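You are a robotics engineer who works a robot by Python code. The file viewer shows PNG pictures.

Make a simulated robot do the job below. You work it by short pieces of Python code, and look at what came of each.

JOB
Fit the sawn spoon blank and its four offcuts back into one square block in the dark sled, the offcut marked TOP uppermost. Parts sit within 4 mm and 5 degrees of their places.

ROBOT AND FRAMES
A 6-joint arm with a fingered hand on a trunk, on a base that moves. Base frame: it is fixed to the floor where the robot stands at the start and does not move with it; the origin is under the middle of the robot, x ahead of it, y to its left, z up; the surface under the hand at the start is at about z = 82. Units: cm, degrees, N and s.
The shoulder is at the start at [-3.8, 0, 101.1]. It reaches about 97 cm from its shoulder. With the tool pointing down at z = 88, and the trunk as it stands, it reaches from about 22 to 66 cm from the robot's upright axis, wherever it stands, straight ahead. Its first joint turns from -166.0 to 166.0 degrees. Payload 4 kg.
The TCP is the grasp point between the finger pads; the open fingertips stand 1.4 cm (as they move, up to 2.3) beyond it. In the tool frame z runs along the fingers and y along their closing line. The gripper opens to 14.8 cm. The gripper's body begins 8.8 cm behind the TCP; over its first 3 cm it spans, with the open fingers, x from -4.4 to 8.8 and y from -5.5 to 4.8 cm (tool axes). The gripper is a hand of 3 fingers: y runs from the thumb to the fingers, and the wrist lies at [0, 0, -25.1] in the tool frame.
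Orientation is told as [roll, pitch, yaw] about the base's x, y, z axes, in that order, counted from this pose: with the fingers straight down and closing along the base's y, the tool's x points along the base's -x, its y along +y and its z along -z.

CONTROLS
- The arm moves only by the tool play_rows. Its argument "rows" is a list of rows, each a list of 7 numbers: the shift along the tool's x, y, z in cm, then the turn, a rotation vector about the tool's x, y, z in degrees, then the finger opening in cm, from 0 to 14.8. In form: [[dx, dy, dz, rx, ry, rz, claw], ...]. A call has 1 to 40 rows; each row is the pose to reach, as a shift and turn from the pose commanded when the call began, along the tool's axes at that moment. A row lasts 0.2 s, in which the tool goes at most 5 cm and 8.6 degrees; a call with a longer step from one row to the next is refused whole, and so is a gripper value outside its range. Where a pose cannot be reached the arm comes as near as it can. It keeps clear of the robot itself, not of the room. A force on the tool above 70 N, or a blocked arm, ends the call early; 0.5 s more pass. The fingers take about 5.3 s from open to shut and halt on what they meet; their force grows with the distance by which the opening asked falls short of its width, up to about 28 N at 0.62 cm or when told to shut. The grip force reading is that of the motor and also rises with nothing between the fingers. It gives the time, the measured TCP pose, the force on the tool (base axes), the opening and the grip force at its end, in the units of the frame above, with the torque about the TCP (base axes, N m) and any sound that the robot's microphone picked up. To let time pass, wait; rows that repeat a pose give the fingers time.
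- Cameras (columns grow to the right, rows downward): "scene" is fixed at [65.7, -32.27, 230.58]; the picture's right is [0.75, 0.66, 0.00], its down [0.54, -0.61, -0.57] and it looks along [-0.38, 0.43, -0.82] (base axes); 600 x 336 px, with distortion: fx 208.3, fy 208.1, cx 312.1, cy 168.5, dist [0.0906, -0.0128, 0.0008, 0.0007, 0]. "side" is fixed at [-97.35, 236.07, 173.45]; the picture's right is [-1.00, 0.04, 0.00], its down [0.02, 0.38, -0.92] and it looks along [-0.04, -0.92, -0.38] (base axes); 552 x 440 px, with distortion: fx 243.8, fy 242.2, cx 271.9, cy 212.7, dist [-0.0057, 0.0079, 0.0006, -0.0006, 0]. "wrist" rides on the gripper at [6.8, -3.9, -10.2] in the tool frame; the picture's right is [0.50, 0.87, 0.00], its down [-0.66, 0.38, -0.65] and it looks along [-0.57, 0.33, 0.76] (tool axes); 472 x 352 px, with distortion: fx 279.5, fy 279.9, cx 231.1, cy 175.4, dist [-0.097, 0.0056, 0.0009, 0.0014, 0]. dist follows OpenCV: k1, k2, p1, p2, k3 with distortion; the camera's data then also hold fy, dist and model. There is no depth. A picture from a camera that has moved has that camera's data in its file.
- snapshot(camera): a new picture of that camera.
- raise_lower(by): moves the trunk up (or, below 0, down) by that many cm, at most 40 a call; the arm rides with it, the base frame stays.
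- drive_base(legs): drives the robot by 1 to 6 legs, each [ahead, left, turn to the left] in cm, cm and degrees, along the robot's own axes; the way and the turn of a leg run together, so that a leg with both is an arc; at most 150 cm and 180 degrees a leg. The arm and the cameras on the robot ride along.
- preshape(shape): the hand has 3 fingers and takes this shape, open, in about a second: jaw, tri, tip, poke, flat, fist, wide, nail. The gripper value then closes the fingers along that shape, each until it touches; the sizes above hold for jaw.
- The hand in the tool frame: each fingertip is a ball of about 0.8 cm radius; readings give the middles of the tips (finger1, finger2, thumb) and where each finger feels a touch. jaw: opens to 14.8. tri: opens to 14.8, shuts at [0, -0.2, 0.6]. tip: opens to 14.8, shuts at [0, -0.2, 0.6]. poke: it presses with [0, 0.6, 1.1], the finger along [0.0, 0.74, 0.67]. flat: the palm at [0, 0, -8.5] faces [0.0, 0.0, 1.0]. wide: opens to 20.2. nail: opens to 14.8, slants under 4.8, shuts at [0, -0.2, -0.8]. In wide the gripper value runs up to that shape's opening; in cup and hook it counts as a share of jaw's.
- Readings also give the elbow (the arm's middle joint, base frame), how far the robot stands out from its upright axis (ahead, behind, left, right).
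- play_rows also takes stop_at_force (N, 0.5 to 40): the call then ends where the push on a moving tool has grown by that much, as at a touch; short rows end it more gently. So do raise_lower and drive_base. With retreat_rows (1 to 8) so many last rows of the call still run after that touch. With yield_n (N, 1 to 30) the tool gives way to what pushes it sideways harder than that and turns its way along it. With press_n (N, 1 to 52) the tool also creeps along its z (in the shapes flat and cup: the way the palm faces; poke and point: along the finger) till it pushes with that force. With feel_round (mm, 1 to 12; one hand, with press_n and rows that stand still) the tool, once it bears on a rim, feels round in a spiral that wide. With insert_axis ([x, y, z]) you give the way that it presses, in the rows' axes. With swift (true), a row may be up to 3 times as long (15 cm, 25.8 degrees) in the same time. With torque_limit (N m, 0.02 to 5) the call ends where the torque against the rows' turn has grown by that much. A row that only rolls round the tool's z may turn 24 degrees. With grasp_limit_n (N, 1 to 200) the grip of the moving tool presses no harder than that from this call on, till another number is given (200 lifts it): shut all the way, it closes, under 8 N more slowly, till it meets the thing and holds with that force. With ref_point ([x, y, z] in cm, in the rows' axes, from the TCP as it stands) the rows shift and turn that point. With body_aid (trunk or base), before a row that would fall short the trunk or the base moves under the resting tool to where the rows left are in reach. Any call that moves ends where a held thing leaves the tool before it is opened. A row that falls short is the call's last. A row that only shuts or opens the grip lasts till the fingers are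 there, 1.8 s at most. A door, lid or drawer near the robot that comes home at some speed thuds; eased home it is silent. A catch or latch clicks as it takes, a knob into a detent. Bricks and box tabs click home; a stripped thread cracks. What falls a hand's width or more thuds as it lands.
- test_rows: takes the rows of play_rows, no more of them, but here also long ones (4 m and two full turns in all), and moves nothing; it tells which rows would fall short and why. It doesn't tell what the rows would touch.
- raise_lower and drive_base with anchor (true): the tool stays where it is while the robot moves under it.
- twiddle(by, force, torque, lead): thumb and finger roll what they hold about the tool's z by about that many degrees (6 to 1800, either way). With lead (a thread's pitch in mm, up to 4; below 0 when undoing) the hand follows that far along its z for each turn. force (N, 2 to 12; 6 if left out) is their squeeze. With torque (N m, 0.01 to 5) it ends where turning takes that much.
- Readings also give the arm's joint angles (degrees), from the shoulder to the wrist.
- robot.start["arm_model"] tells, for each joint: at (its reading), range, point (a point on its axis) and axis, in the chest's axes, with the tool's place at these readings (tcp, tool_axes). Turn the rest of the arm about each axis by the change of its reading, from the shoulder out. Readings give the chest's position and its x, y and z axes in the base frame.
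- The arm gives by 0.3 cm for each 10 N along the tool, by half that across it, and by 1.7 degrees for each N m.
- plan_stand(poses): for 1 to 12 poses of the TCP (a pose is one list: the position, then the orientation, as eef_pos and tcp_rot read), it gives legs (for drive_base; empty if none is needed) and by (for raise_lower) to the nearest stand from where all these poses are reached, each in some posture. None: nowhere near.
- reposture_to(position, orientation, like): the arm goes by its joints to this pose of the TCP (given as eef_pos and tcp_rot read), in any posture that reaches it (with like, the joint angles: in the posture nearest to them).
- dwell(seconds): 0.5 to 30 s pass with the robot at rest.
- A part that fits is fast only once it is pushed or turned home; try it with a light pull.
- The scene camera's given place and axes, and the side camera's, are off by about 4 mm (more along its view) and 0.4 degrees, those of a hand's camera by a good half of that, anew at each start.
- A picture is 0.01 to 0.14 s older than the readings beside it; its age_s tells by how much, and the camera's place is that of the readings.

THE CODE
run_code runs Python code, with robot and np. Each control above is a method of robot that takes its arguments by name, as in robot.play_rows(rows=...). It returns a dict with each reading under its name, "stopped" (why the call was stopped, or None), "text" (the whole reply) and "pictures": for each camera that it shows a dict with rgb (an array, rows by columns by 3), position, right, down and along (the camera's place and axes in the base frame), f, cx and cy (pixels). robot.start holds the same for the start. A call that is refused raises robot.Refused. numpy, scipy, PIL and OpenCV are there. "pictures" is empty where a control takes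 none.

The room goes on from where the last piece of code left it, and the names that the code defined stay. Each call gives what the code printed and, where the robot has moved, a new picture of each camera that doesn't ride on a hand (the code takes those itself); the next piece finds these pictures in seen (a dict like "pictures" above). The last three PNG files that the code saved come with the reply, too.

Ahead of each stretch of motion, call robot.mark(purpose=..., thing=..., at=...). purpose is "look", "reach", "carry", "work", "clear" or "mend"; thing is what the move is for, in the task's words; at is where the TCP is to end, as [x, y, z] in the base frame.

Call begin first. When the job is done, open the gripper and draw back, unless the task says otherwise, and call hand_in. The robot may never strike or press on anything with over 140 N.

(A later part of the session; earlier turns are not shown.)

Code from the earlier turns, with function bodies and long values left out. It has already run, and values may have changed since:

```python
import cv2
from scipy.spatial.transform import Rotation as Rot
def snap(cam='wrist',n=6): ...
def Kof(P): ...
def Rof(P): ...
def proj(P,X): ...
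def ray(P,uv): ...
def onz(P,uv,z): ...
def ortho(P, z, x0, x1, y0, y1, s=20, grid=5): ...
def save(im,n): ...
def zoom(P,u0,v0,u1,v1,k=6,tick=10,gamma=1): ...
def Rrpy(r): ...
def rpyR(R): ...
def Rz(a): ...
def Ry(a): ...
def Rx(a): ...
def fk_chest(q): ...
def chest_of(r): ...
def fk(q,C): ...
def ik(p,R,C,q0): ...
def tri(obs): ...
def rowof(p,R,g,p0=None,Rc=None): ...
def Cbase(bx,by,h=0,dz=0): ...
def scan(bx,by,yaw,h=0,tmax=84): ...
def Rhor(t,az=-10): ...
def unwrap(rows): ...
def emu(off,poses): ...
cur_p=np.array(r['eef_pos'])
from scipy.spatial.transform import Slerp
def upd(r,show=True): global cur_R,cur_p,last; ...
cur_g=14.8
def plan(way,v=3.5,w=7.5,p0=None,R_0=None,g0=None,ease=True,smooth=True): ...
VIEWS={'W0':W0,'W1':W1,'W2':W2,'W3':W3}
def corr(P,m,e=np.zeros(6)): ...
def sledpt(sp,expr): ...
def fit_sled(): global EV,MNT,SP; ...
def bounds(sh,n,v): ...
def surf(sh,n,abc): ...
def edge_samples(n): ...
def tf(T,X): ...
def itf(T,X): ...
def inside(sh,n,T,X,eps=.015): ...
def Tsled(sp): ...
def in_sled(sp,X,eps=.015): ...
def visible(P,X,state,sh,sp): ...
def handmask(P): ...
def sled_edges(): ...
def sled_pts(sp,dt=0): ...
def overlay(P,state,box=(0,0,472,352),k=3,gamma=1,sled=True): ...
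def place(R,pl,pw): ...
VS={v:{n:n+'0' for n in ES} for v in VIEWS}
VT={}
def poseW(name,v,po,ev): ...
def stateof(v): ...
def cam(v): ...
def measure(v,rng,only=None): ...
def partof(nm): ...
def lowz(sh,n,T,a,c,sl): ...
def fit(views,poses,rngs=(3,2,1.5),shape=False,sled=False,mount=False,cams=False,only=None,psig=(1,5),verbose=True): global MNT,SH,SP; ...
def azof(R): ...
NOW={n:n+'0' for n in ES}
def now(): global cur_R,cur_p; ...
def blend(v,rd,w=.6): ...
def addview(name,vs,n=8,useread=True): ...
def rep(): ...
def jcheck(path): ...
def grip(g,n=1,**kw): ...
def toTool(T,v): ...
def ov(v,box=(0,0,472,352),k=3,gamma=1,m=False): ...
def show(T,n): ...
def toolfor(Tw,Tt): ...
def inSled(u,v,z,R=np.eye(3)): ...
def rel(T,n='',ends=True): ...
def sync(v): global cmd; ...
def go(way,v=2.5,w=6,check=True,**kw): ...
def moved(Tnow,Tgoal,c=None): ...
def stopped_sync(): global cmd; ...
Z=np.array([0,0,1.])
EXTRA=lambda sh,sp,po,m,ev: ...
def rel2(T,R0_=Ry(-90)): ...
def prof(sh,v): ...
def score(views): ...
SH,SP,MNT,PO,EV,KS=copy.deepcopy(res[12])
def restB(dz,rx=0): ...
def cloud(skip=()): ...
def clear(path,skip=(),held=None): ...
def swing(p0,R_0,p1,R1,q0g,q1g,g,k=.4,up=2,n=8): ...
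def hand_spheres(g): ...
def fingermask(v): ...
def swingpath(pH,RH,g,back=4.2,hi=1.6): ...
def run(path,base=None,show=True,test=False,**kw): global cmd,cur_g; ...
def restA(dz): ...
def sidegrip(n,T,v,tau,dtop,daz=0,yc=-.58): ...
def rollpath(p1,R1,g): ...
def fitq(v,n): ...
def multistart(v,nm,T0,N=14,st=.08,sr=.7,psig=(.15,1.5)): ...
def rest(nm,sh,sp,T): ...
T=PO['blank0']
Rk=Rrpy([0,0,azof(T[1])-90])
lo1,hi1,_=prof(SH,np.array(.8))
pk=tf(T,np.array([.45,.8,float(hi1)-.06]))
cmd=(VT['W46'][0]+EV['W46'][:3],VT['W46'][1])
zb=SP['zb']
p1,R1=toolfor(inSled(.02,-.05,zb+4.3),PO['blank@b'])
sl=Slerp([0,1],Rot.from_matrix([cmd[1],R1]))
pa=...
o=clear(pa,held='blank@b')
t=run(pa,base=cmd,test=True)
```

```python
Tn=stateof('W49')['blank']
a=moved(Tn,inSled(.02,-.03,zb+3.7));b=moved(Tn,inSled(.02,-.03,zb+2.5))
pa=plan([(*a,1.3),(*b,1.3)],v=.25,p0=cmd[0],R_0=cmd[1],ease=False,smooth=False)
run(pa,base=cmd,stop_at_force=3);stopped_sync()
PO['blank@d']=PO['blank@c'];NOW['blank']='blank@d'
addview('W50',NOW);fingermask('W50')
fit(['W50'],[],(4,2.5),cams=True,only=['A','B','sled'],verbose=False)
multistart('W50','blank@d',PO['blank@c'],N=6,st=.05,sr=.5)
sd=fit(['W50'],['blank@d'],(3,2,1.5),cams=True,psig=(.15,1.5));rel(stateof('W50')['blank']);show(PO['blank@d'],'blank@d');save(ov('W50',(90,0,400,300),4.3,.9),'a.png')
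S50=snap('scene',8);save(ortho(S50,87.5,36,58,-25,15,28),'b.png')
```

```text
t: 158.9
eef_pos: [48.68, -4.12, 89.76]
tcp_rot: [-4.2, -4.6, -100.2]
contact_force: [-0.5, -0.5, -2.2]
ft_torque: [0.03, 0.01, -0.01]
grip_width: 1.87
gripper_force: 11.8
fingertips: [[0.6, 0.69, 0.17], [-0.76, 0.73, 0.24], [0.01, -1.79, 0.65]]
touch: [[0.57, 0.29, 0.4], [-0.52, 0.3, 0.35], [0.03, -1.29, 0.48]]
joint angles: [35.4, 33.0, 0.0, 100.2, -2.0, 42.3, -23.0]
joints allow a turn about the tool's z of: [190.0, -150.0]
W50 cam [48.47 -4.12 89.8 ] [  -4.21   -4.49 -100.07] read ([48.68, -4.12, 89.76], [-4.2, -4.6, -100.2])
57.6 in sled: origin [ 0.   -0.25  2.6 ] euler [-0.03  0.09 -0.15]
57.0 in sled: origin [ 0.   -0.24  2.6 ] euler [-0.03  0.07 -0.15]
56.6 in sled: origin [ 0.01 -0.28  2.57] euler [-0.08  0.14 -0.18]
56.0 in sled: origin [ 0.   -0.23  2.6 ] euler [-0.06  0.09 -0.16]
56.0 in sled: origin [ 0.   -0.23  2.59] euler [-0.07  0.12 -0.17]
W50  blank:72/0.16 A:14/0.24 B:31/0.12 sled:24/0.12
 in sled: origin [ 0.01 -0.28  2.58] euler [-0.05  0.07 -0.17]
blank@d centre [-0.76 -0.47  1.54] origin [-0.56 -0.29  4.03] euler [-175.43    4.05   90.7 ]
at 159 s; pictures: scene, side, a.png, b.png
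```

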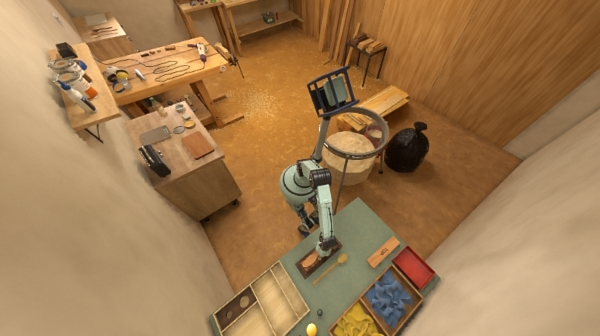

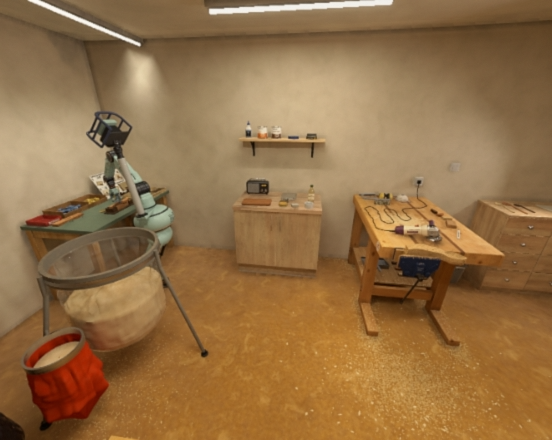

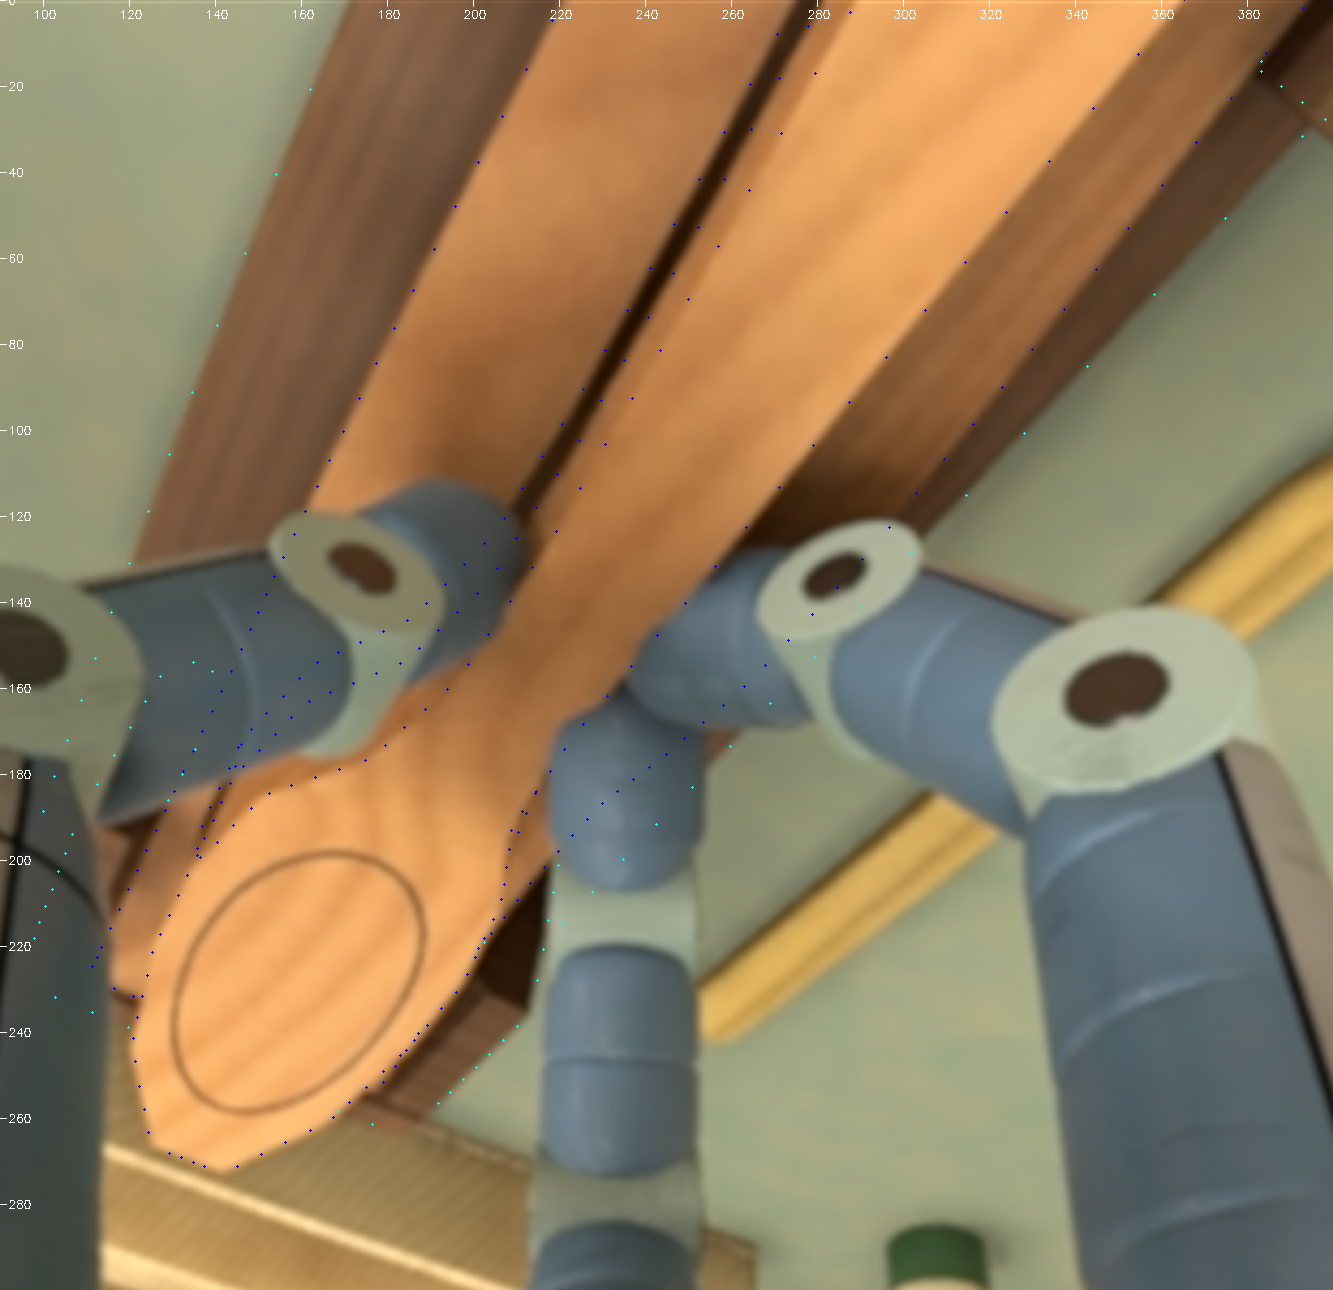

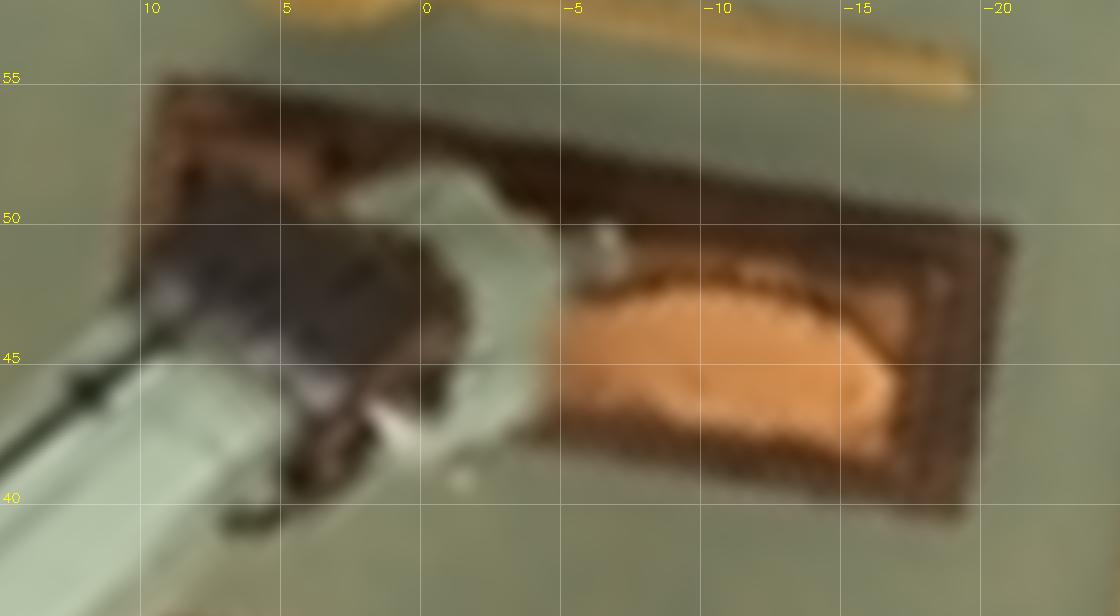

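```python
Tn=stateof('W50')['blank']
a=moved(Tn,inSled(.02,-.07,zb+2.25,Rz(-.05)));b=moved(Tn,inSled(.02,-.07,zb+1.0,Rz(-.05)))
pa=plan([(*a,1.3),(*b,1.3)],v=.14,p0=cmd[0],R_0=cmd[1],ease=False,smooth=False)
run(pa,base=cmd,stop_at_force=3);stopped_sync()
PO['blank@e']=PO['blank@d'];NOW['blank']='blank@e'
addview('W51',NOW);fingermask('W51')
fit(['W51'],[],(4,2.5),cams=True,only=['A','B','sled'],verbose=False)
multistart('W51','blank@e',PO['blank@d'],N=8,st=.06,sr=1.)
sd=fit(['W51'],['blank@e'],(3,2,1.5),cams=True,psig=(.15,1.5));rel(stateof('W51')['blank']);show(PO['blank@e'],'blank@e');save(ov('W51',(90,0,420,300),4.2,.9),'a.png')
```

```text
STOPPED stopped in row 10: the force on the tool changed by as much as was asked; the commanded pose now lies on the row's line, as far along as the tool got
t: 161.4
eef_pos: [48.66, -3.83, 88.92]
tcp_rot: [-4.0, -4.0, -100.2]
contact_force: [-1.3, -0.7, 0.3]
ft_torque: [0.01, 0.01, -0.01]
grip_width: 1.87
gripper_force: 12.2
fingertips: [[0.6, 0.69, 0.17], [-0.67, 0.63, 0.19], [0.01, -1.79, 0.65]]
touch: [[0.58, 0.39, 0.42], [-0.43, 0.27, 0.32], [0.09, -1.44, 0.56]]
joint angles: [35.3, 33.9, 0.0, 100.5, -1.2, 41.0, -23.6]
joints allow a turn about the tool's z of: [190.0, -150.0]
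stopped in row 10: the force on the tool changed by as much as was asked; the commanded pose now lies on the row's line, as far along as the tool got
W51 cam [48.5  -3.76 88.89] [  -3.97   -3.99 -100.05] read ([48.66, -3.83, 88.92], [-4.0, -4.0, -100.2])
53.0 in sled: origin [-0.01  0.1   1.56] euler [ 1.22 -0.11  0.05]
53.0 in sled: origin [-0.06  0.17  1.62] euler [1.35 0.57 0.13]
50.9 in sled: origin [-0.02  0.12  1.57] euler [1.24 0.08 0.07]
50.8 in sled: origin [-0.04  0.13  1.57] euler [1.24 0.36 0.08]
50.4 in sled: origin [-0.02  0.11  1.56] euler [1.22 0.13 0.07]
W51  blank:63/0.14 A:26/0.10 B:15/0.06 sled:27/0.11
 in sled: origin [-0.02  0.11  1.57] euler [1.26 0.1  0.06]
blank@e centre [-0.75 -0.47  1.54] origin [-0.52 -0.3   4.03] euler [-174.72    3.83   90.49]
at 161 s; pictures: scene, side, a.png
```

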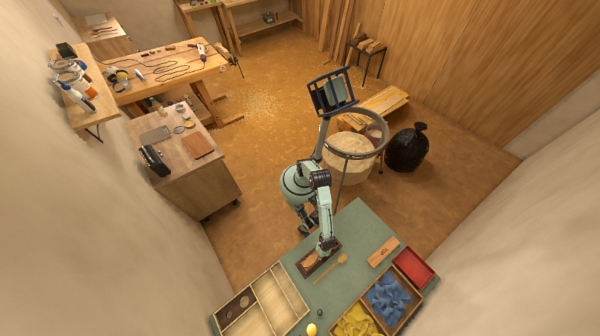

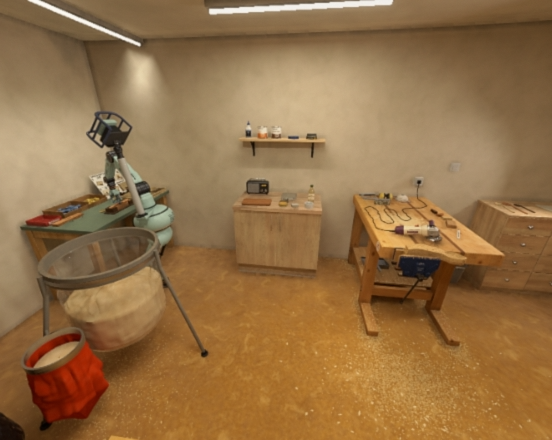

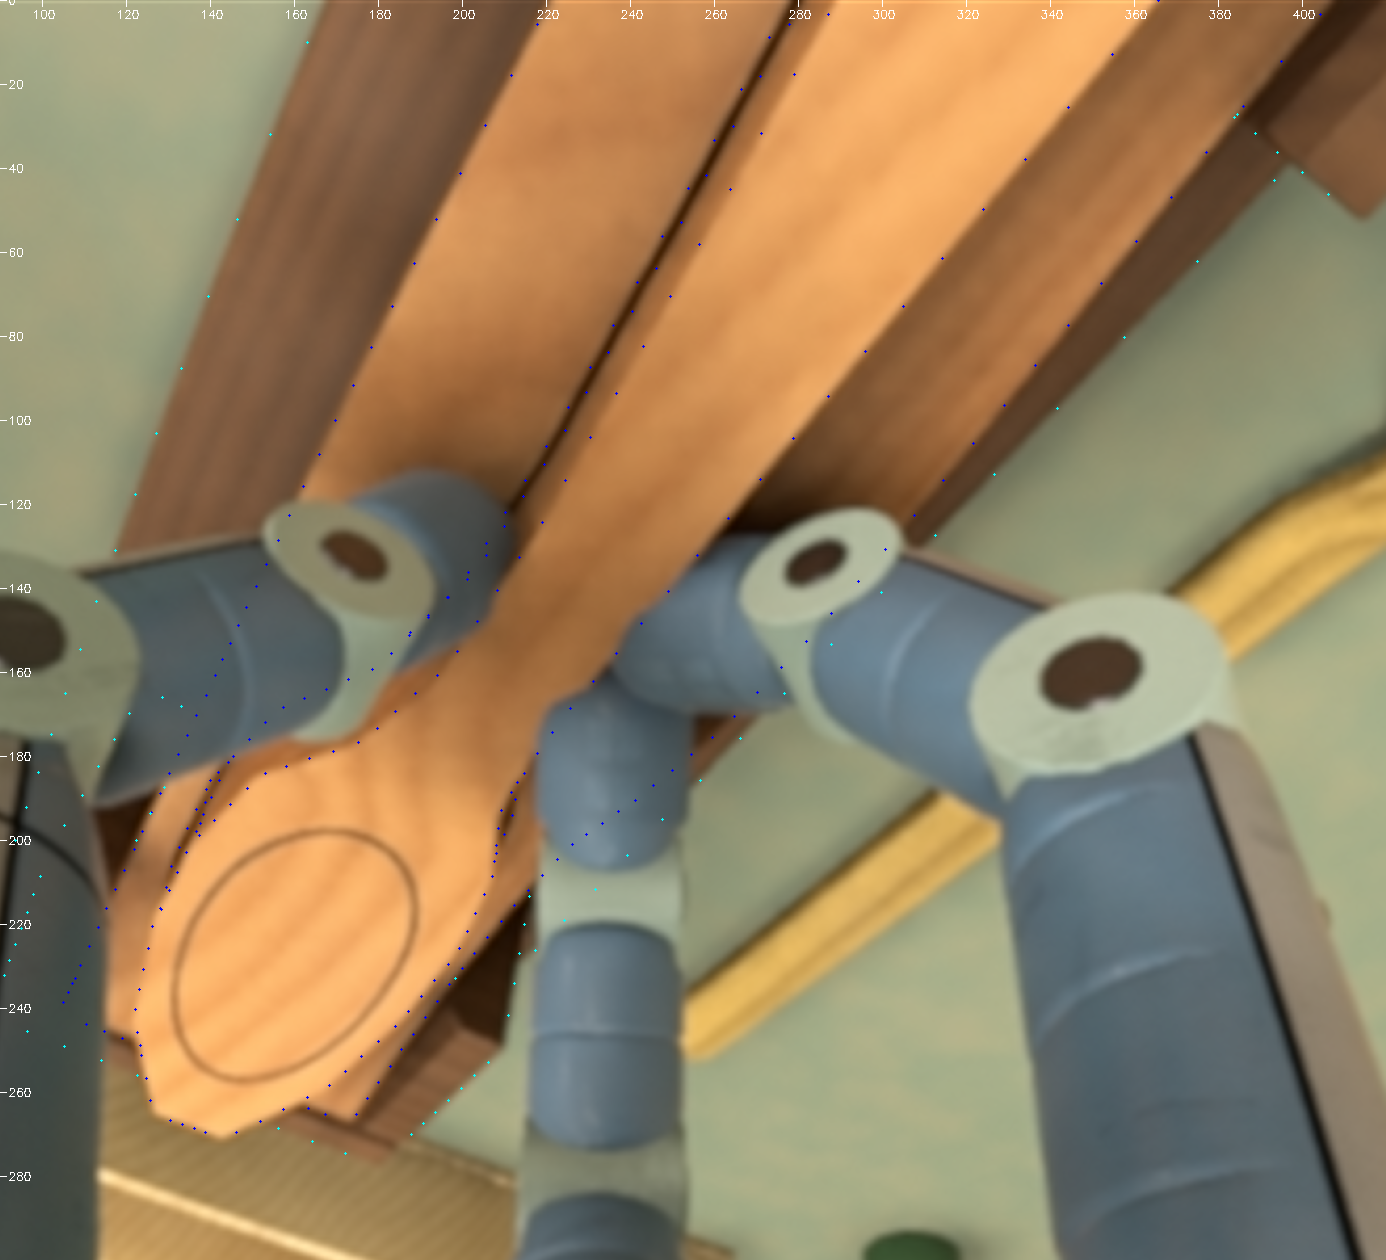

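```python
import inspect
save(ov('W51',k=3),'a.png')
P=VIEWS['W51']
save(cv2.resize(np.clip(P['rgb'],0,255).astype(np.uint8),None,fx=3,fy=3,interpolation=cv2.INTER_CUBIC),'b.png')
for n,T in stateof('W51').items(): rel(T,n)
print(SP)
```

```text
bot in sled: origin [ 0.13 -0.04  0.03] euler [-0.02  0.18 -0.02]
top in sled: origin [24.31 34.75 -4.26] euler [ 0.17 -0.58 -0.4 ]
blank in sled: origin [-0.02  0.11  1.57] euler [1.26 0.1  0.06]
A in sled: origin [ 0.14 -0.09  0.04] euler [ 0.27 -0.42  0.06]
B in sled: origin [-0.11 -0.08  0.04] euler [-0.    0.19 -0.03]
{'cx': np.float64(47.920761531410754), 'cy': np.float64(-4.608394966941857), 'yaw': np.float64(-10.68911508689577), 'z0': np.float64(81.9945737275163), 'zb': np.float64(83.34236622949919), 'zt': np.float64(87.54986250507338), 'bw': np.float64(5.460871145527854), 'bl': np.float64(15.971624959787976), 'iw': np.float64(3.020863395012233), 'il': np.float64(13.123805975626862), 't': np.float64(1.1407838302733238), 'vc': np.float64(8.529159058645606), 'c': np.float64(0.17549967476549946), 'ch': np.float64(0.3629816945031613)}
at 161 s; pictures: a.png, b.png
```

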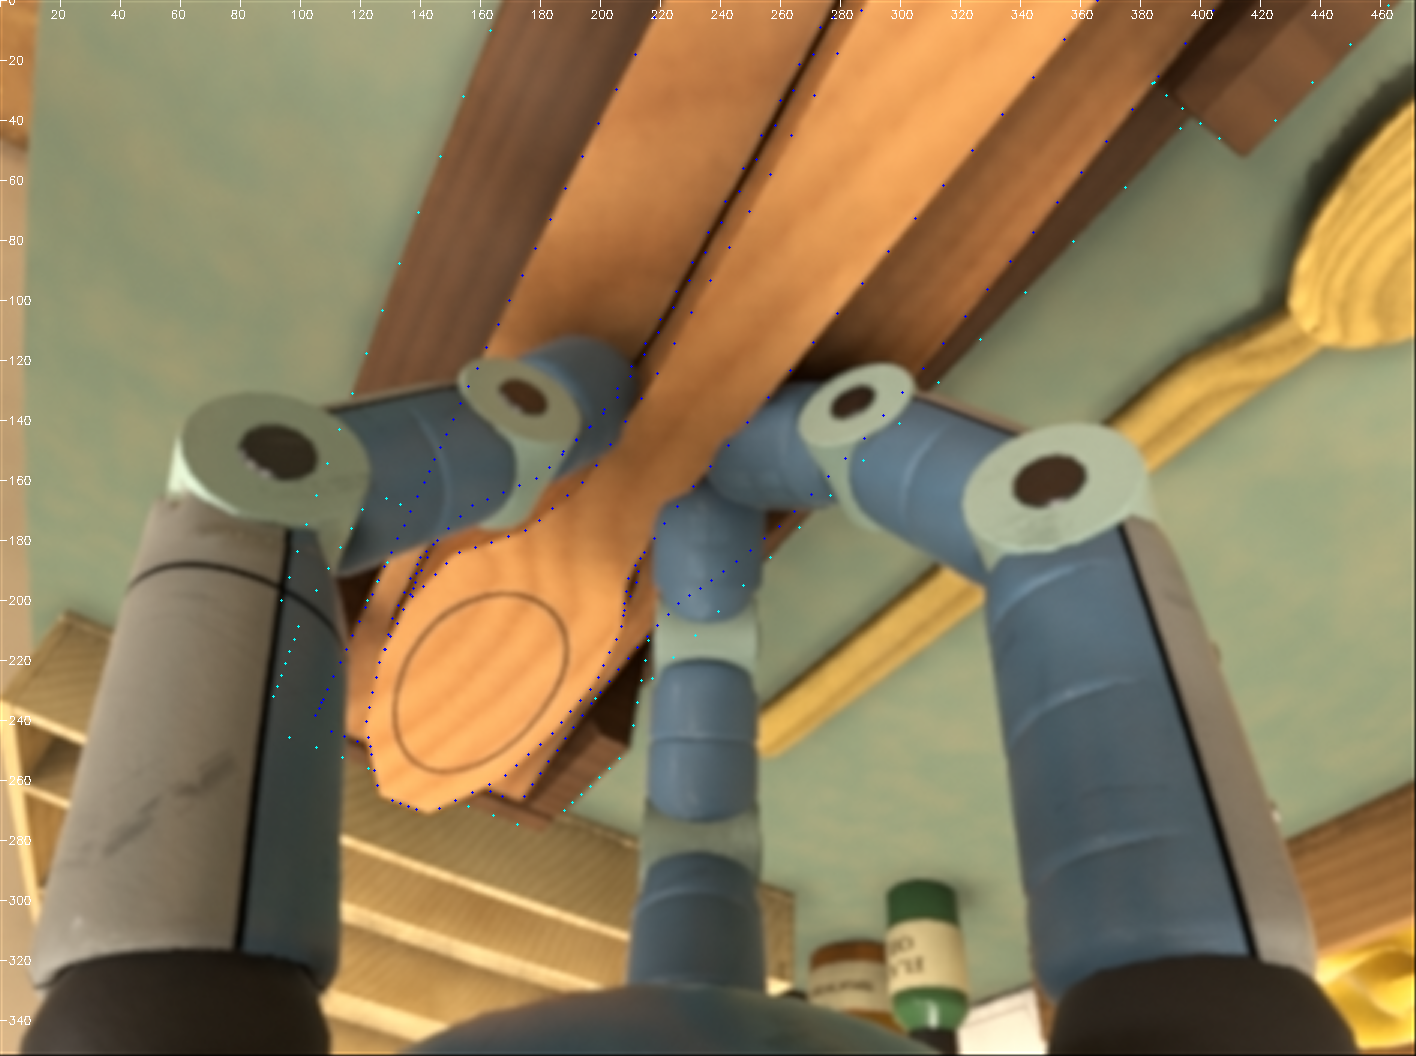

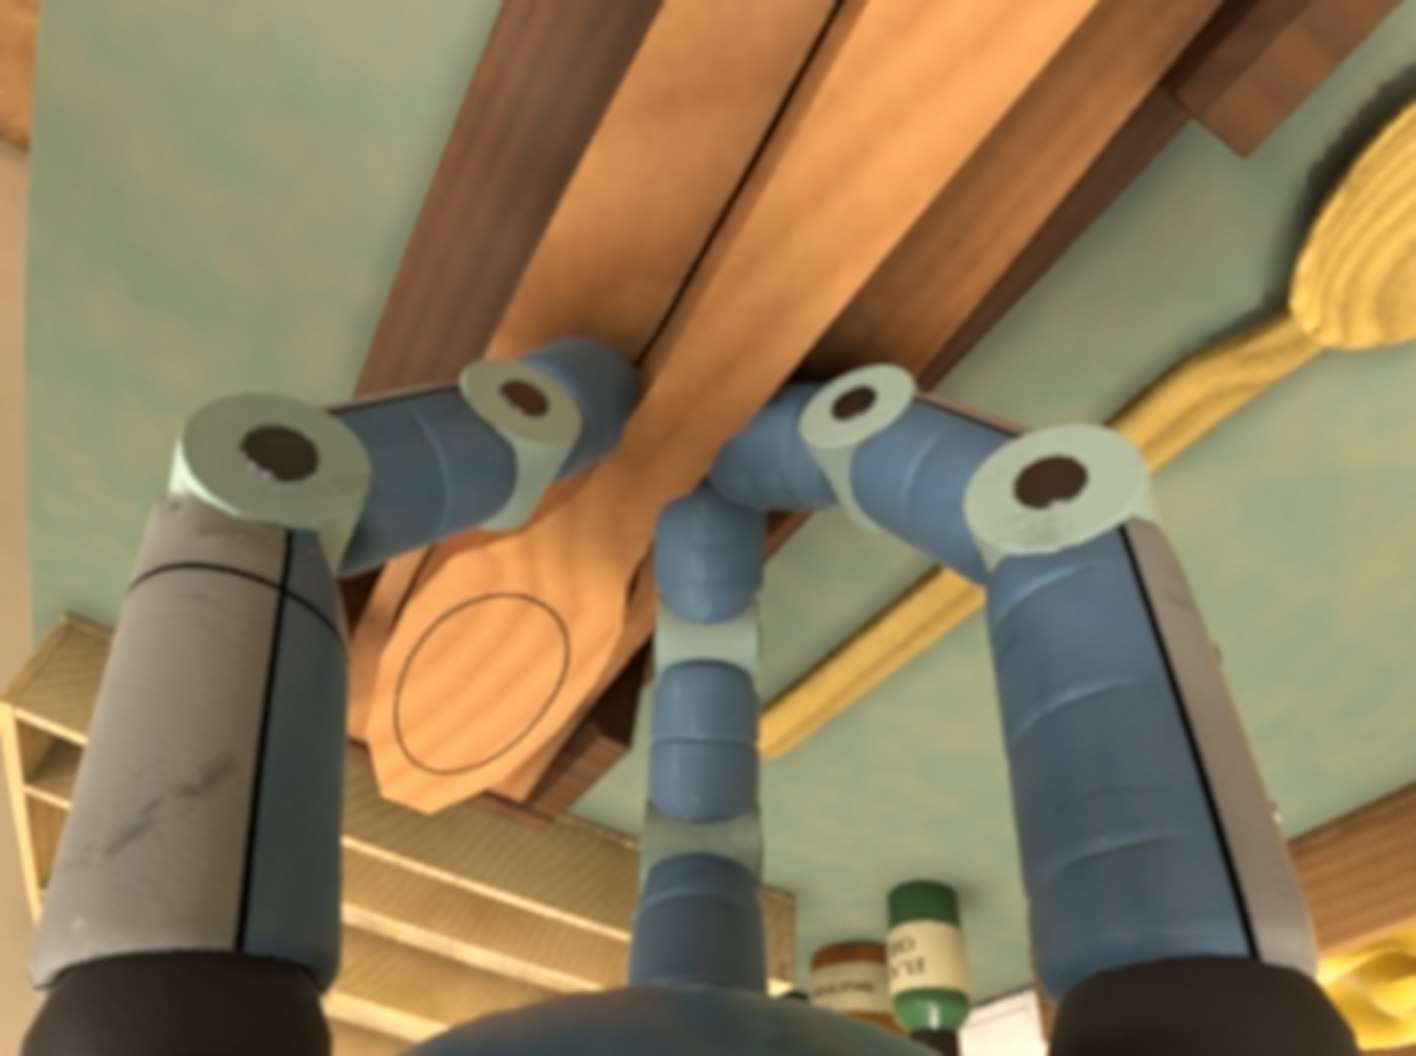

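```python
print(SH)
vv=np.linspace(-13,13,14)
pr=prof(SH,vv); print(vv); 
for a in pr: print(np.round(a,2))
S=stateof('W51');Ts=Tsled(SP)
p,R=VT['W51']
print('tips in sled', itf(Ts,np.array(last['fingertips'])@R.T+p)-[0,0,zb])
print('tool', p, rpyR(R), 'cmd',cmd[0],rpyR(cmd[1]))
Pc=snap('scene',8); Ps=snap('side',8)
print(proj(Pc,np.array([[47.9,-4.6,87]])),proj(Ps,np.array([[47.9,-4.6,87]])))
```

```text
{'L': array([26.01]), 'W': array([5.79]), 'H': array([5.41]), 'k': array([0.04]), 'lo': array([2.26, 1.52, 1.07, 1.  , 1.05, 1.73, 2.26, 2.27, 1.98, 1.59, 1.19, 0.96, 1.  ]), 'T': array([1.9 , 2.07, 2.08, 1.95, 1.92, 1.89, 1.82, 1.82, 1.83, 1.87, 1.92, 1.92, 1.9 ]), 'p': array([0.69, 1.81, 2.19, 2.24, 1.82, 0.99, 0.71, 0.74, 0.84, 0.97, 1.11, 1.18, 1.16])}
[-13. -11.  -9.  -7.  -5.  -3.  -1.   1.   3.   5.   7.   9.  11.  13.]
[2.26 1.58 1.14 1.02 1.03 1.47 2.01 2.26 2.16 1.86 1.5  1.15 0.96 1.  ]
[4.16 3.64 3.22 2.99 2.96 3.37 3.87 4.09 3.99 3.71 3.38 3.07 2.88 2.9 ]
[0.69 1.72 2.13 2.23 1.95 1.31 0.84 0.72 0.77 0.88 1.   1.12 1.18 1.16]
tips in sled [[ 1.19  1.51  5.31]
 [ 1.14  0.24  5.38]
 [-1.31  0.87  5.04]]
tool [48.6  -3.8  88.91] [  -3.99   -3.99 -100.14] cmd [48.66 -3.83 88.92] [  -4.    -4.  -100.2]
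[[319.99 254.57]] [[120.15 203.59]]
at 161 s; pictures: none, as the robot has not moved
```

```python
Tn=stateof('W51')['blank']
sync('W51')
Tg=inSled(0.0,-0.05,zb+1.53)
pg,Rg=moved(Tn,Tg); print(pg-cmd[0],rpyR(Rg))
robot.mark(purpose='carry',thing='spoon blank',at=[float(a) for a in pg])
pa=plan([(pg,Rg,cur_g)],v=.1,w=.6,p0=cmd[0],R_0=cmd[1],ease=False)
print(len(pa))
r=run(pa,base=cmd,stop_at_force=4); stopped_sync()
PO['blank@f']=PO['blank@e'];NOW['blank']='blank@f'
addview('W52',NOW);fingermask('W52')
fit(['W52'],[],(3,2,1.5),cams=True,only=['sled','A','B','bot'])
multistart('W52','blank@f',PO['blank@e'])
save(ov('W52',k=3),'a.png')
```

```text
[ 0.   -0.08 -0.05] [  -3.9    -5.26 -100.21]
3
t: 162.2
eef_pos: [48.73, -3.85, 88.84]
tcp_rot: [-3.8, -5.4, -100.0]
contact_force: [-0.7, -0.8, -0.7]
ft_torque: [0.0, 0.03, -0.02]
grip_width: 1.87
gripper_force: 11.2
fingertips: [[0.6, 0.69, 0.17], [-0.67, 0.63, 0.19], [0.01, -1.79, 0.65]]
touch: [[0.47, 0.25, 0.37], [-0.5, 0.26, 0.25], [0.03, -1.27, 0.62]]
joint angles: [34.7, 33.6, 0.0, 101.1, -3.1, 40.1, -21.4]
joints allow a turn about the tool's z of: [190.0, -150.0]
W52 cam [48.64 -3.9  88.93] [  -3.82   -5.36 -100.17] read ([48.73, -3.85, 88.84], [-3.8, -5.4, -100.0])
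W52  A:19/0.12 B:27/0.10 sled:24/0.16
58.3 in sled: origin [ 0.05 -0.03  1.59] euler [-0.06 -0.26  0.05]
58.2 in sled: origin [ 0.05 -0.02  1.59] euler [-0.06 -0.22  0.05]
58.2 in sled: origin [ 0.05 -0.03  1.59] euler [-0.05 -0.27  0.05]
58.2 in sled: origin [ 0.05 -0.03  1.59] euler [-0.07 -0.15  0.04]
58.1 in sled: origin [ 0.05 -0.02  1.59] euler [-0.06 -0.2   0.05]
at 162 s; pictures: scene, side, a.png
```

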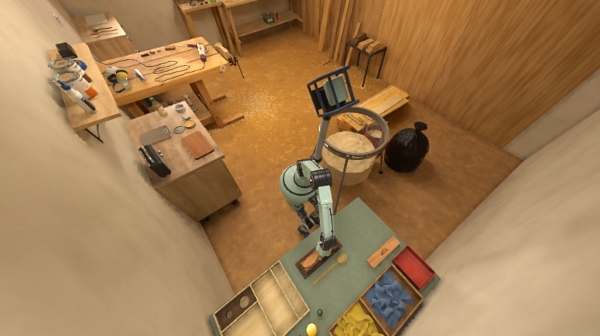

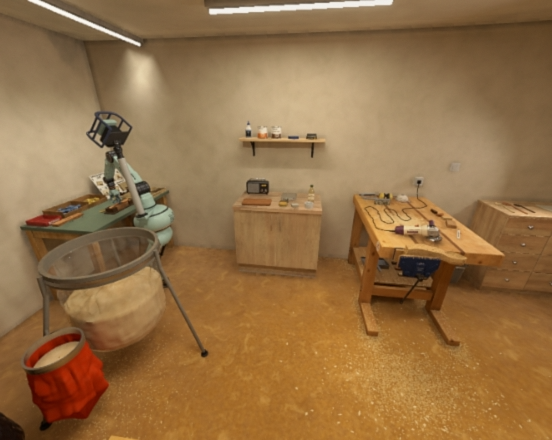

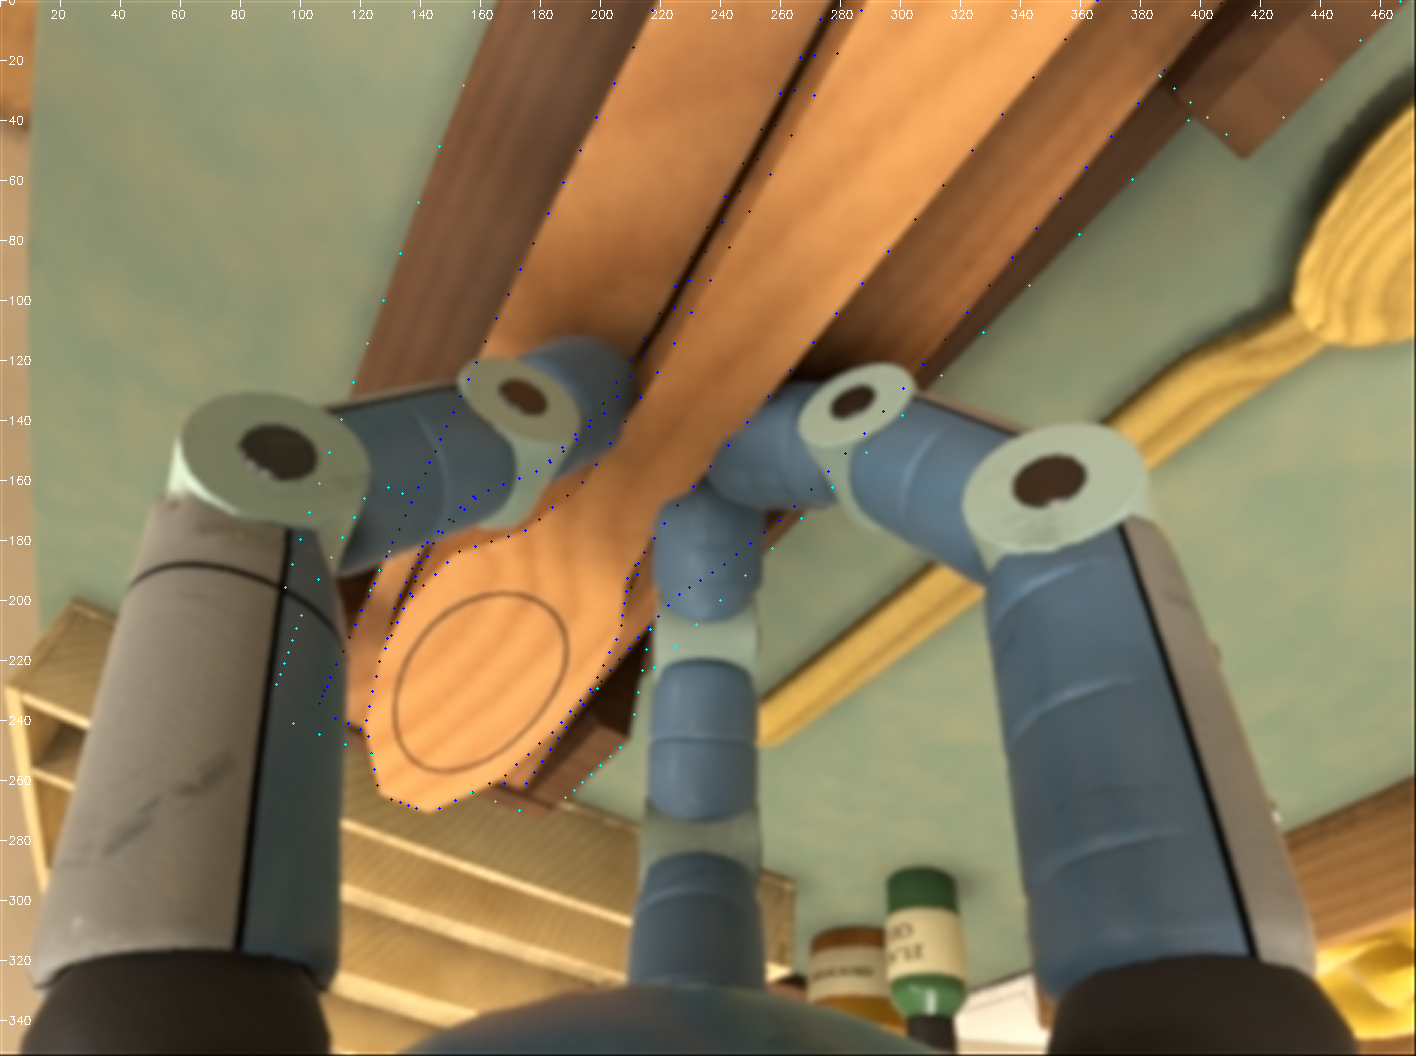

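```python
robot.mark(purpose='clear',thing='spoon blank',at=[float(a) for a in cmd[0]+[0,0,.3]])
p0,R0_=cmd
pa=[(p0,R0_,2.0),(p0+[0,0,.05],R0_,2.5),(p0+[0,0,.1],R0_,3.0),(p0+[0,0,.2],R0_,3.4),(p0+[0,0,.3],R0_,3.6)]
r=run(pa,base=cmd); stopped_sync(); print(r['text'])
PO['blank1']=inSled(0.03,-0.04,zb+.04);NOW['blank']='blank1'
addview('W53',NOW);fingermask('W53')
save(ov('W53',k=3),'a.png')
```

```text
t: 164.1
eef_pos: [48.73, -3.8, 89.06]
tcp_rot: [-3.7, -5.4, -100.0]
contact_force: [-0.7, -0.8, 2.6]
ft_torque: [0.07, -0.04, 0.01]
grip_width: 3.72
gripper_force: 0.0
fingertips: [[2.46, 1.45, 0.59], [-2.23, 1.27, 0.63], [-0.02, -2.56, 0.56]]
touch: [[2.18, 1.7, 1.51], -, -]
joint angles: [34.8, 33.2, 0.0, 101.2, -3.0, 40.3, -21.6]
joints allow a turn about the tool's z of: [190.0, -150.0]
t: 164.1
eef_pos: [48.73, -3.8, 89.06]
tcp_rot: [-3.7, -5.4, -100.0]
contact_force: [-0.7, -0.8, 2.6]
ft_torque: [0.07, -0.04, 0.01]
grip_width: 3.72
gripper_force: 0.0
shape: jaw
fingertips: [[2.46, 1.45, 0.59], [-2.23, 1.27, 0.63], [-0.02, -2.56, 0.56]]
touch: [[2.18, 1.7, 1.51], -, -]
joint angles: [34.8, 33.2, 0.0, 101.2, -3.0, 40.3, -21.6]
elbow: [31.22, 13.72, 138.27]
joints allow a turn about the tool's z of: [190.0, -150.0]
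trunk travel left (down, up): [-27.1, 4.6]
robot x, y, heading: [10.37, 26.84, 0.3]
stands out: [46.0, 28.1, 35.2, 37.3]
chest position: [4.96, 26.97, 112.49]
chest axes: [[0.9907, 0.0068, -0.1361], [-0.0069, 1.0, 0.0], [0.1361, 0.001, 0.9907]]
W53 cam [48.62 -3.84 89.13] [  -3.62   -5.36 -100.2 ] read ([48.73, -3.8, 89.06], [-3.7, -5.4, -100.0])
at 164 s; pictures: scene, side, a.png
```

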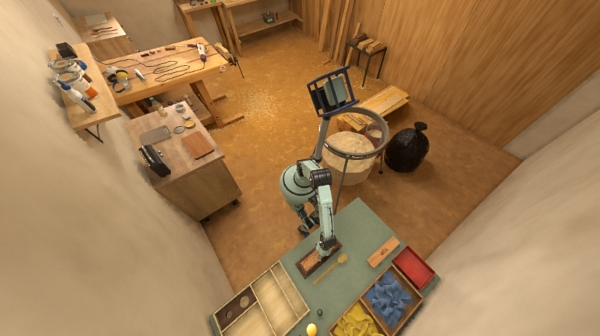

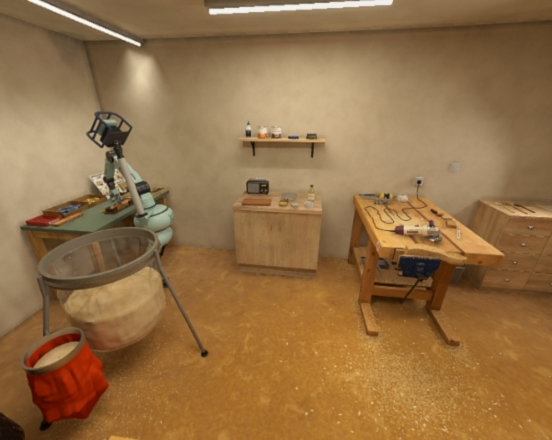

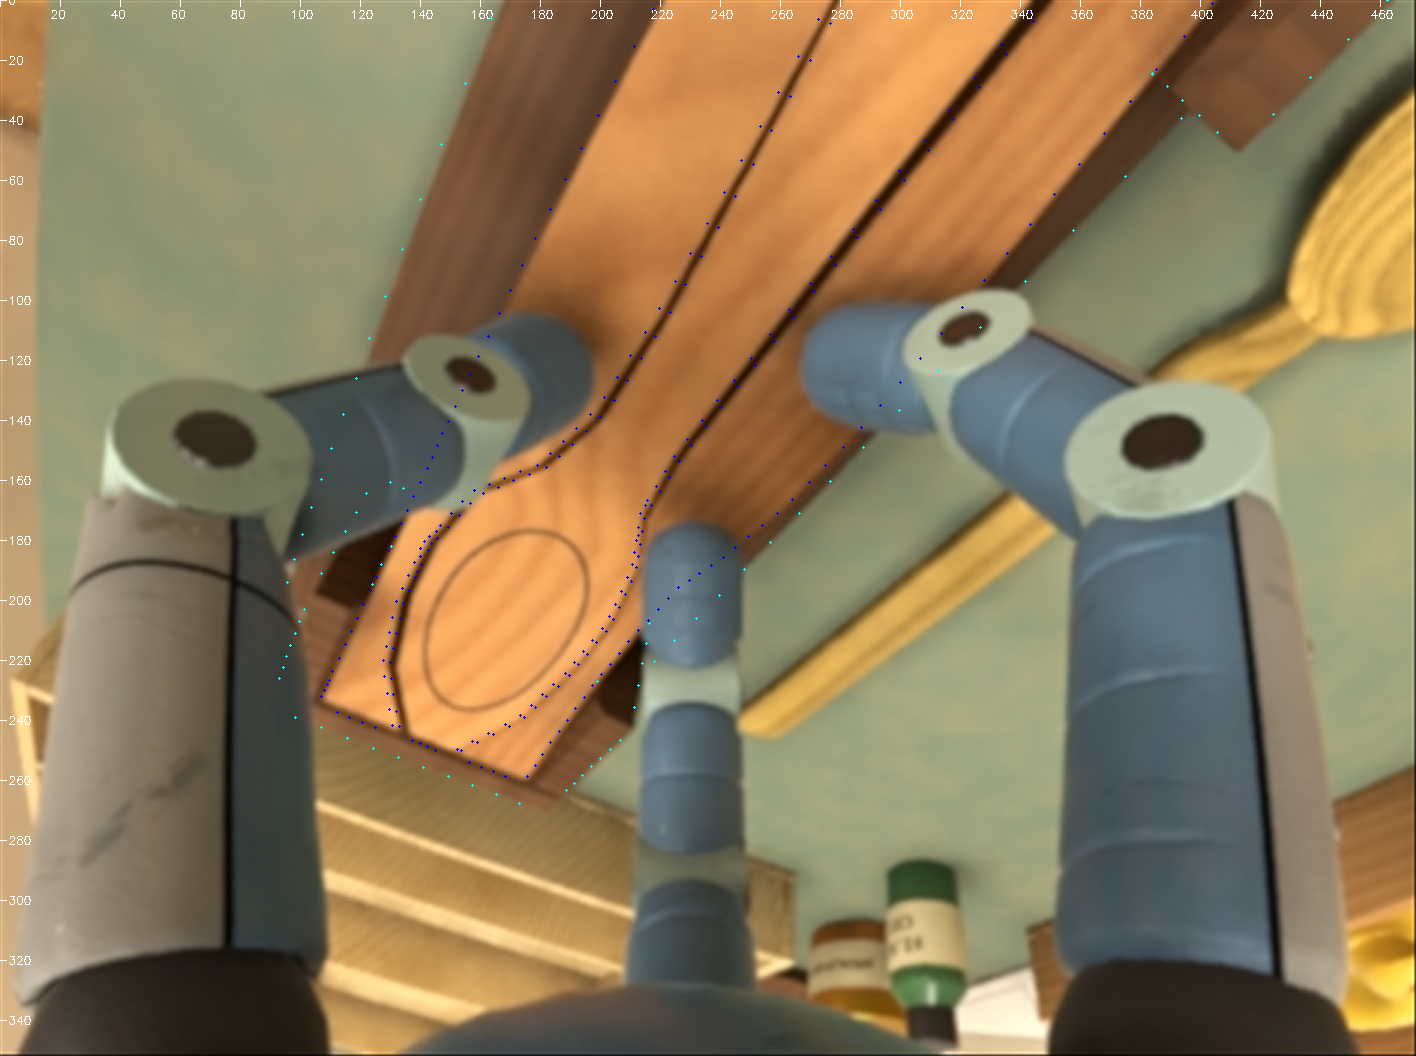

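```python
fit(['W53'],[],(3,2,1.5),cams=True,only=['sled','A','B','bot'])
fit(['W53'],['blank1'],(3,2,1.5),only=['blank'],psig=(.15,1))
rel(PO['blank1'],'blank')
for v in VIEWS:
    if 'tips' in VIEWS[v] and v in VT: print(v,np.round(VT[v][0],1),np.round(rpyR(VT[v][1])),VIEWS[v]['tips'].tolist(),[x for x in VS[v].values() if '@' in x])
vv=np.linspace(-13,13,261);lo,hi,pp=prof(SH,vv);th=5.41-hi
print('com v',(th*vv).sum()/th.sum(),'vol',th.mean()*26*5.8)
show(PO['top0'],'top0')
```

```text
W53  A:42/0.10 B:36/0.10 sled:29/0.22
W53  blank:36/0.07
blank in sled: origin [-0.01 -0.04  0.06] euler [0.32 0.18 0.51]
W7 [71.3 -0.8 83.6] [ -0.   0. -94.] [[5.59, 3.29, 0.64], [-5.62, 3.33, 0.6], [0.0, -6.35, 0.6]] []
W8 [71.3 -0.8 83.6] [ -0.   0. -94.] [[0.92, 0.69, 0.35], [-0.22, 0.83, 0.48], [0.05, -6.1, 0.52]] ['bot@a']
W9 [71.  -0.9 87.7] [ -0.   0. -94.] [[0.9, 0.73, 0.22], [-0.41, 0.65, 0.44], [0.05, -6.1, 0.52]] ['bot@b']
W10 [50.6 -4.  90.2] [  -1.   -2. -105.] [[0.97, 0.63, 0.39], [-0.41, 0.65, 0.44], [0.06, -6.21, 0.44]] ['bot@c']
W11 [50.7 -4.2 85.5] [  -0.   -1. -106.] [[0.97, 0.63, 0.39], [-0.41, 0.65, 0.44], [0.06, -6.21, 0.44]] ['bot@d']
W12 [49.5 -3.9 85. ] [   0.   -1. -106.] [[4.98, 3.01, 0.62], [-5.03, 2.91, 0.55], [0.01, -5.77, 0.56]] []
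W13 [52.  15.  94.9] [  -0.   -0. -107.] [[3.31, 1.92, 0.58], [-3.22, 1.89, 0.62], [-0.03, -3.76, 0.59]] []
W14 [56.  31.3 89.1] [   0.    0. -107.] [[2.56, 1.5, 0.57], [-2.55, 1.47, 0.51], [0.02, -3.0, 0.6]] []
W15 [56.  31.3 83.5] [   0.   -0. -108.] [[0.7, 0.9, 0.09], [-0.83, 0.91, 0.15], [0.03, -2.03, 0.52]] ['B@a']
W16 [45.4 -1.3 90.1] [  -5.   -1. -100.] [[0.71, 0.7, 0.06], [-0.82, 0.91, 0.18], [-0.02, -2.06, 0.53]] ['B@b']
W17 [45.2 -1.1 88.9] [ -5.   0. -99.] [[0.71, 0.7, 0.06], [-0.82, 0.75, 0.21], [-0.02, -2.06, 0.53]] ['B@c']
W18 [45.2 -1.1 88.9] [ -5.   0. -99.] [[2.46, 1.44, 0.59], [-2.44, 1.5, 0.42], [0.03, -3.21, 0.67]] []
W19 [39.7 -0.3 90.1] [-83.  -0.  81.] [[2.71, 1.59, 0.56], [-2.82, 1.54, 0.64], [-0.03, -3.17, 0.55]] []
W20 [43.9 -1.  88.1] [-83.  -0.  81.] [[2.71, 1.59, 0.56], [-2.82, 1.54, 0.64], [-0.03, -3.17, 0.55]] []
W21 [43.9 -1.  88.1] [-83.  -0.  81.] [[0.85, 0.94, 0.09], [-0.88, 0.84, 0.06], [0.01, -2.3, 0.44]] ['B@d']
W22 [46.  -2.9 91.1] [ 0.  1. 80.] [[1.05, 0.77, 0.32], [-1.06, 0.78, 0.26], [0.01, -2.44, 0.64]] ['B@e']
W23 [45.6 -2.8 88.4] [-0.  1. 80.] [[1.07, 0.78, 0.3], [-1.06, 0.78, 0.26], [0.01, -2.44, 0.64]] ['B@f']
W24 [45.5 -2.8 87.4] [-1.  1. 79.] [[1.07, 0.78, 0.3], [-1.06, 0.78, 0.26], [0.01, -2.44, 0.64]] ['B@g']
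W25 [45.5 -2.8 87.2] [-1.  1. 79.] [[1.15, 0.75, 0.25], [-1.06, 0.78, 0.26], [0.01, -2.44, 0.64]] ['B@h']
W26 [45.3 -2.8 87.2] [-1.  1. 79.] [[2.62, 1.52, 0.65], [-2.58, 1.54, 0.7], [-0.02, -3.18, 0.61]] []
W27 [40.7 16.1 89.2] [  -0.   -0. -102.] [[2.62, 1.52, 0.65], [-2.58, 1.54, 0.7], [-0.02, -3.18, 0.61]] []
W28 [40.8 16.1 83.8] [  -0.   -0. -102.] [[0.73, 0.81, 0.09], [-0.74, 0.78, 0.22], [0.03, -2.14, 0.44]] ['A@a']
W29 [44.4 -3.4 90. ] [ -5.  -1. -98.] [[0.73, 0.81, 0.09], [-0.82, 0.8, 0.26], [0.03, -2.14, 0.44]] ['A@b']
W30 [44.6 -3.5 89.1] [ -5.  -1. -98.] [[0.54, 0.81, 0.18], [-0.81, 0.81, 0.19], [0.03, -2.14, 0.44]] ['A@c']
W31 [44.5 -3.5 89.1] [ -5.  -1. -98.] [[2.42, 1.51, 0.5], [-2.46, 1.5, 0.62], [-0.01, -2.94, 0.62]] []
W32 [40.2  1.6 89. ] [-83.   0.  79.] [[2.55, 1.54, 0.67], [-2.46, 1.5, 0.62], [-0.01, -2.94, 0.62]] []
W33 [44.2  0.7 87.9] [-83.  -0.  78.] [[2.55, 1.54, 0.67], [-2.46, 1.5, 0.62], [-0.01, -2.94, 0.62]] []
W34 [44.2  0.8 87.9] [-83.  -0.  78.] [[0.88, 0.77, 0.19], [-0.83, 0.76, 0.15], [-0.07, -2.18, 0.61]] ['A@d']
W35 [50.1  0.7 90.7] [-2.  5. 78.] [[0.99, 0.65, 0.33], [-0.9, 0.71, 0.21], [0.09, -2.34, 0.64]] ['A@e']
W36 [50.   0.8 88.6] [-2.  6. 77.] [[1.08, 0.67, 0.32], [-0.9, 0.71, 0.21], [0.09, -2.34, 0.64]] ['A@f']
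W37 [50.   0.7 88.3] [-2.  6. 77.] [[1.08, 0.67, 0.32], [-0.87, 0.66, 0.32], [0.09, -2.34, 0.64]] ['A@g']
W38 [50.   0.6 87. ] [-2.  6. 77.] [[1.02, 0.67, 0.27], [-1.01, 0.74, 0.34], [0.09, -2.34, 0.64]] ['A@h']
W39 [50.4  0.6 87.1] [-2.  6. 77.] [[1.32, 0.99, 0.3], [-1.19, 0.89, 0.23], [0.09, -2.34, 0.64]] []
W40 [50.3  0.7 87.3] [-2.  6. 77.] [[1.59, 0.89, 0.22], [-1.65, 0.88, 0.4], [-0.02, -2.62, 0.5]] []
W41 [50.2  0.8 87.5] [-2.  6. 77.] [[2.24, 1.18, 0.54], [-2.43, 1.37, 0.61], [-0.02, -2.87, 0.59]] []
W42 [52.6 11.9 95.7] [   0.   -0. -110.] [[2.49, 1.38, 0.62], [-2.43, 1.37, 0.61], [-0.02, -2.87, 0.59]] []
W43 [ 45.4 -10.8  88.3] [  -0.   -0. -101.] [[2.49, 1.38, 0.62], [-2.43, 1.37, 0.61], [-0.02, -2.87, 0.59]] []
W44 [ 44.2 -10.5  86.5] [  -0.   -0. -101.] [[2.44, 1.46, 0.52], [-2.43, 1.37, 0.61], [-0.02, -2.87, 0.59]] []
W45 [51.4  7.  94.1] [  0.  -0. -97.] [[2.33, 1.37, 0.62], [-2.43, 1.37, 0.61], [-0.02, -2.87, 0.59]] []
W46 [68.7 27.1 89.1] [  0.   0. -86.] [[2.33, 1.37, 0.62], [-2.43, 1.37, 0.61], [-0.02, -2.87, 0.59]] []
W47 [68.6 27.2 85. ] [ -0.  -0. -86.] [[0.7, 0.83, 0.29], [-0.65, 0.77, 0.26], [0.03, -1.79, 0.46]] ['blank@a']
W48 [68.7 27.2 87.2] [ -0.  -0. -86.] [[0.6, 0.69, 0.17], [-0.76, 0.73, 0.24], [0.01, -1.79, 0.65]] ['blank@b']
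W49 [48.8 -3.8 91.7] [  -5.   -4. -100.] [[0.6, 0.69, 0.17], [-0.76, 0.73, 0.24], [0.01, -1.79, 0.65]] ['blank@c']
W50 [48.6 -4.1 89.8] [  -4.   -5. -100.] [[0.6, 0.69, 0.17], [-0.76, 0.73, 0.24], [0.01, -1.79, 0.65]] ['blank@d']
W51 [48.6 -3.8 88.9] [  -4.   -4. -100.] [[0.6, 0.69, 0.17], [-0.67, 0.63, 0.19], [0.01, -1.79, 0.65]] ['blank@e']
W52 [48.7 -3.9 88.9] [  -4.   -5. -100.] [[0.6, 0.69, 0.17], [-0.67, 0.63, 0.19], [0.01, -1.79, 0.65]] ['blank@f']
W53 [48.7 -3.8 89.1] [  -4.   -5. -100.] [[2.46, 1.45, 0.59], [-2.23, 1.27, 0.63], [-0.02, -2.56, 0.56]] []
com v 0.3435623617552807 vol 297.5231746988996
top0 centre [78.2  25.03 83.58] origin [78.25 25.03 79.08] euler [  0.17  -0.58 -11.09]
at 164 s; pictures: none, as the robot has not moved
```

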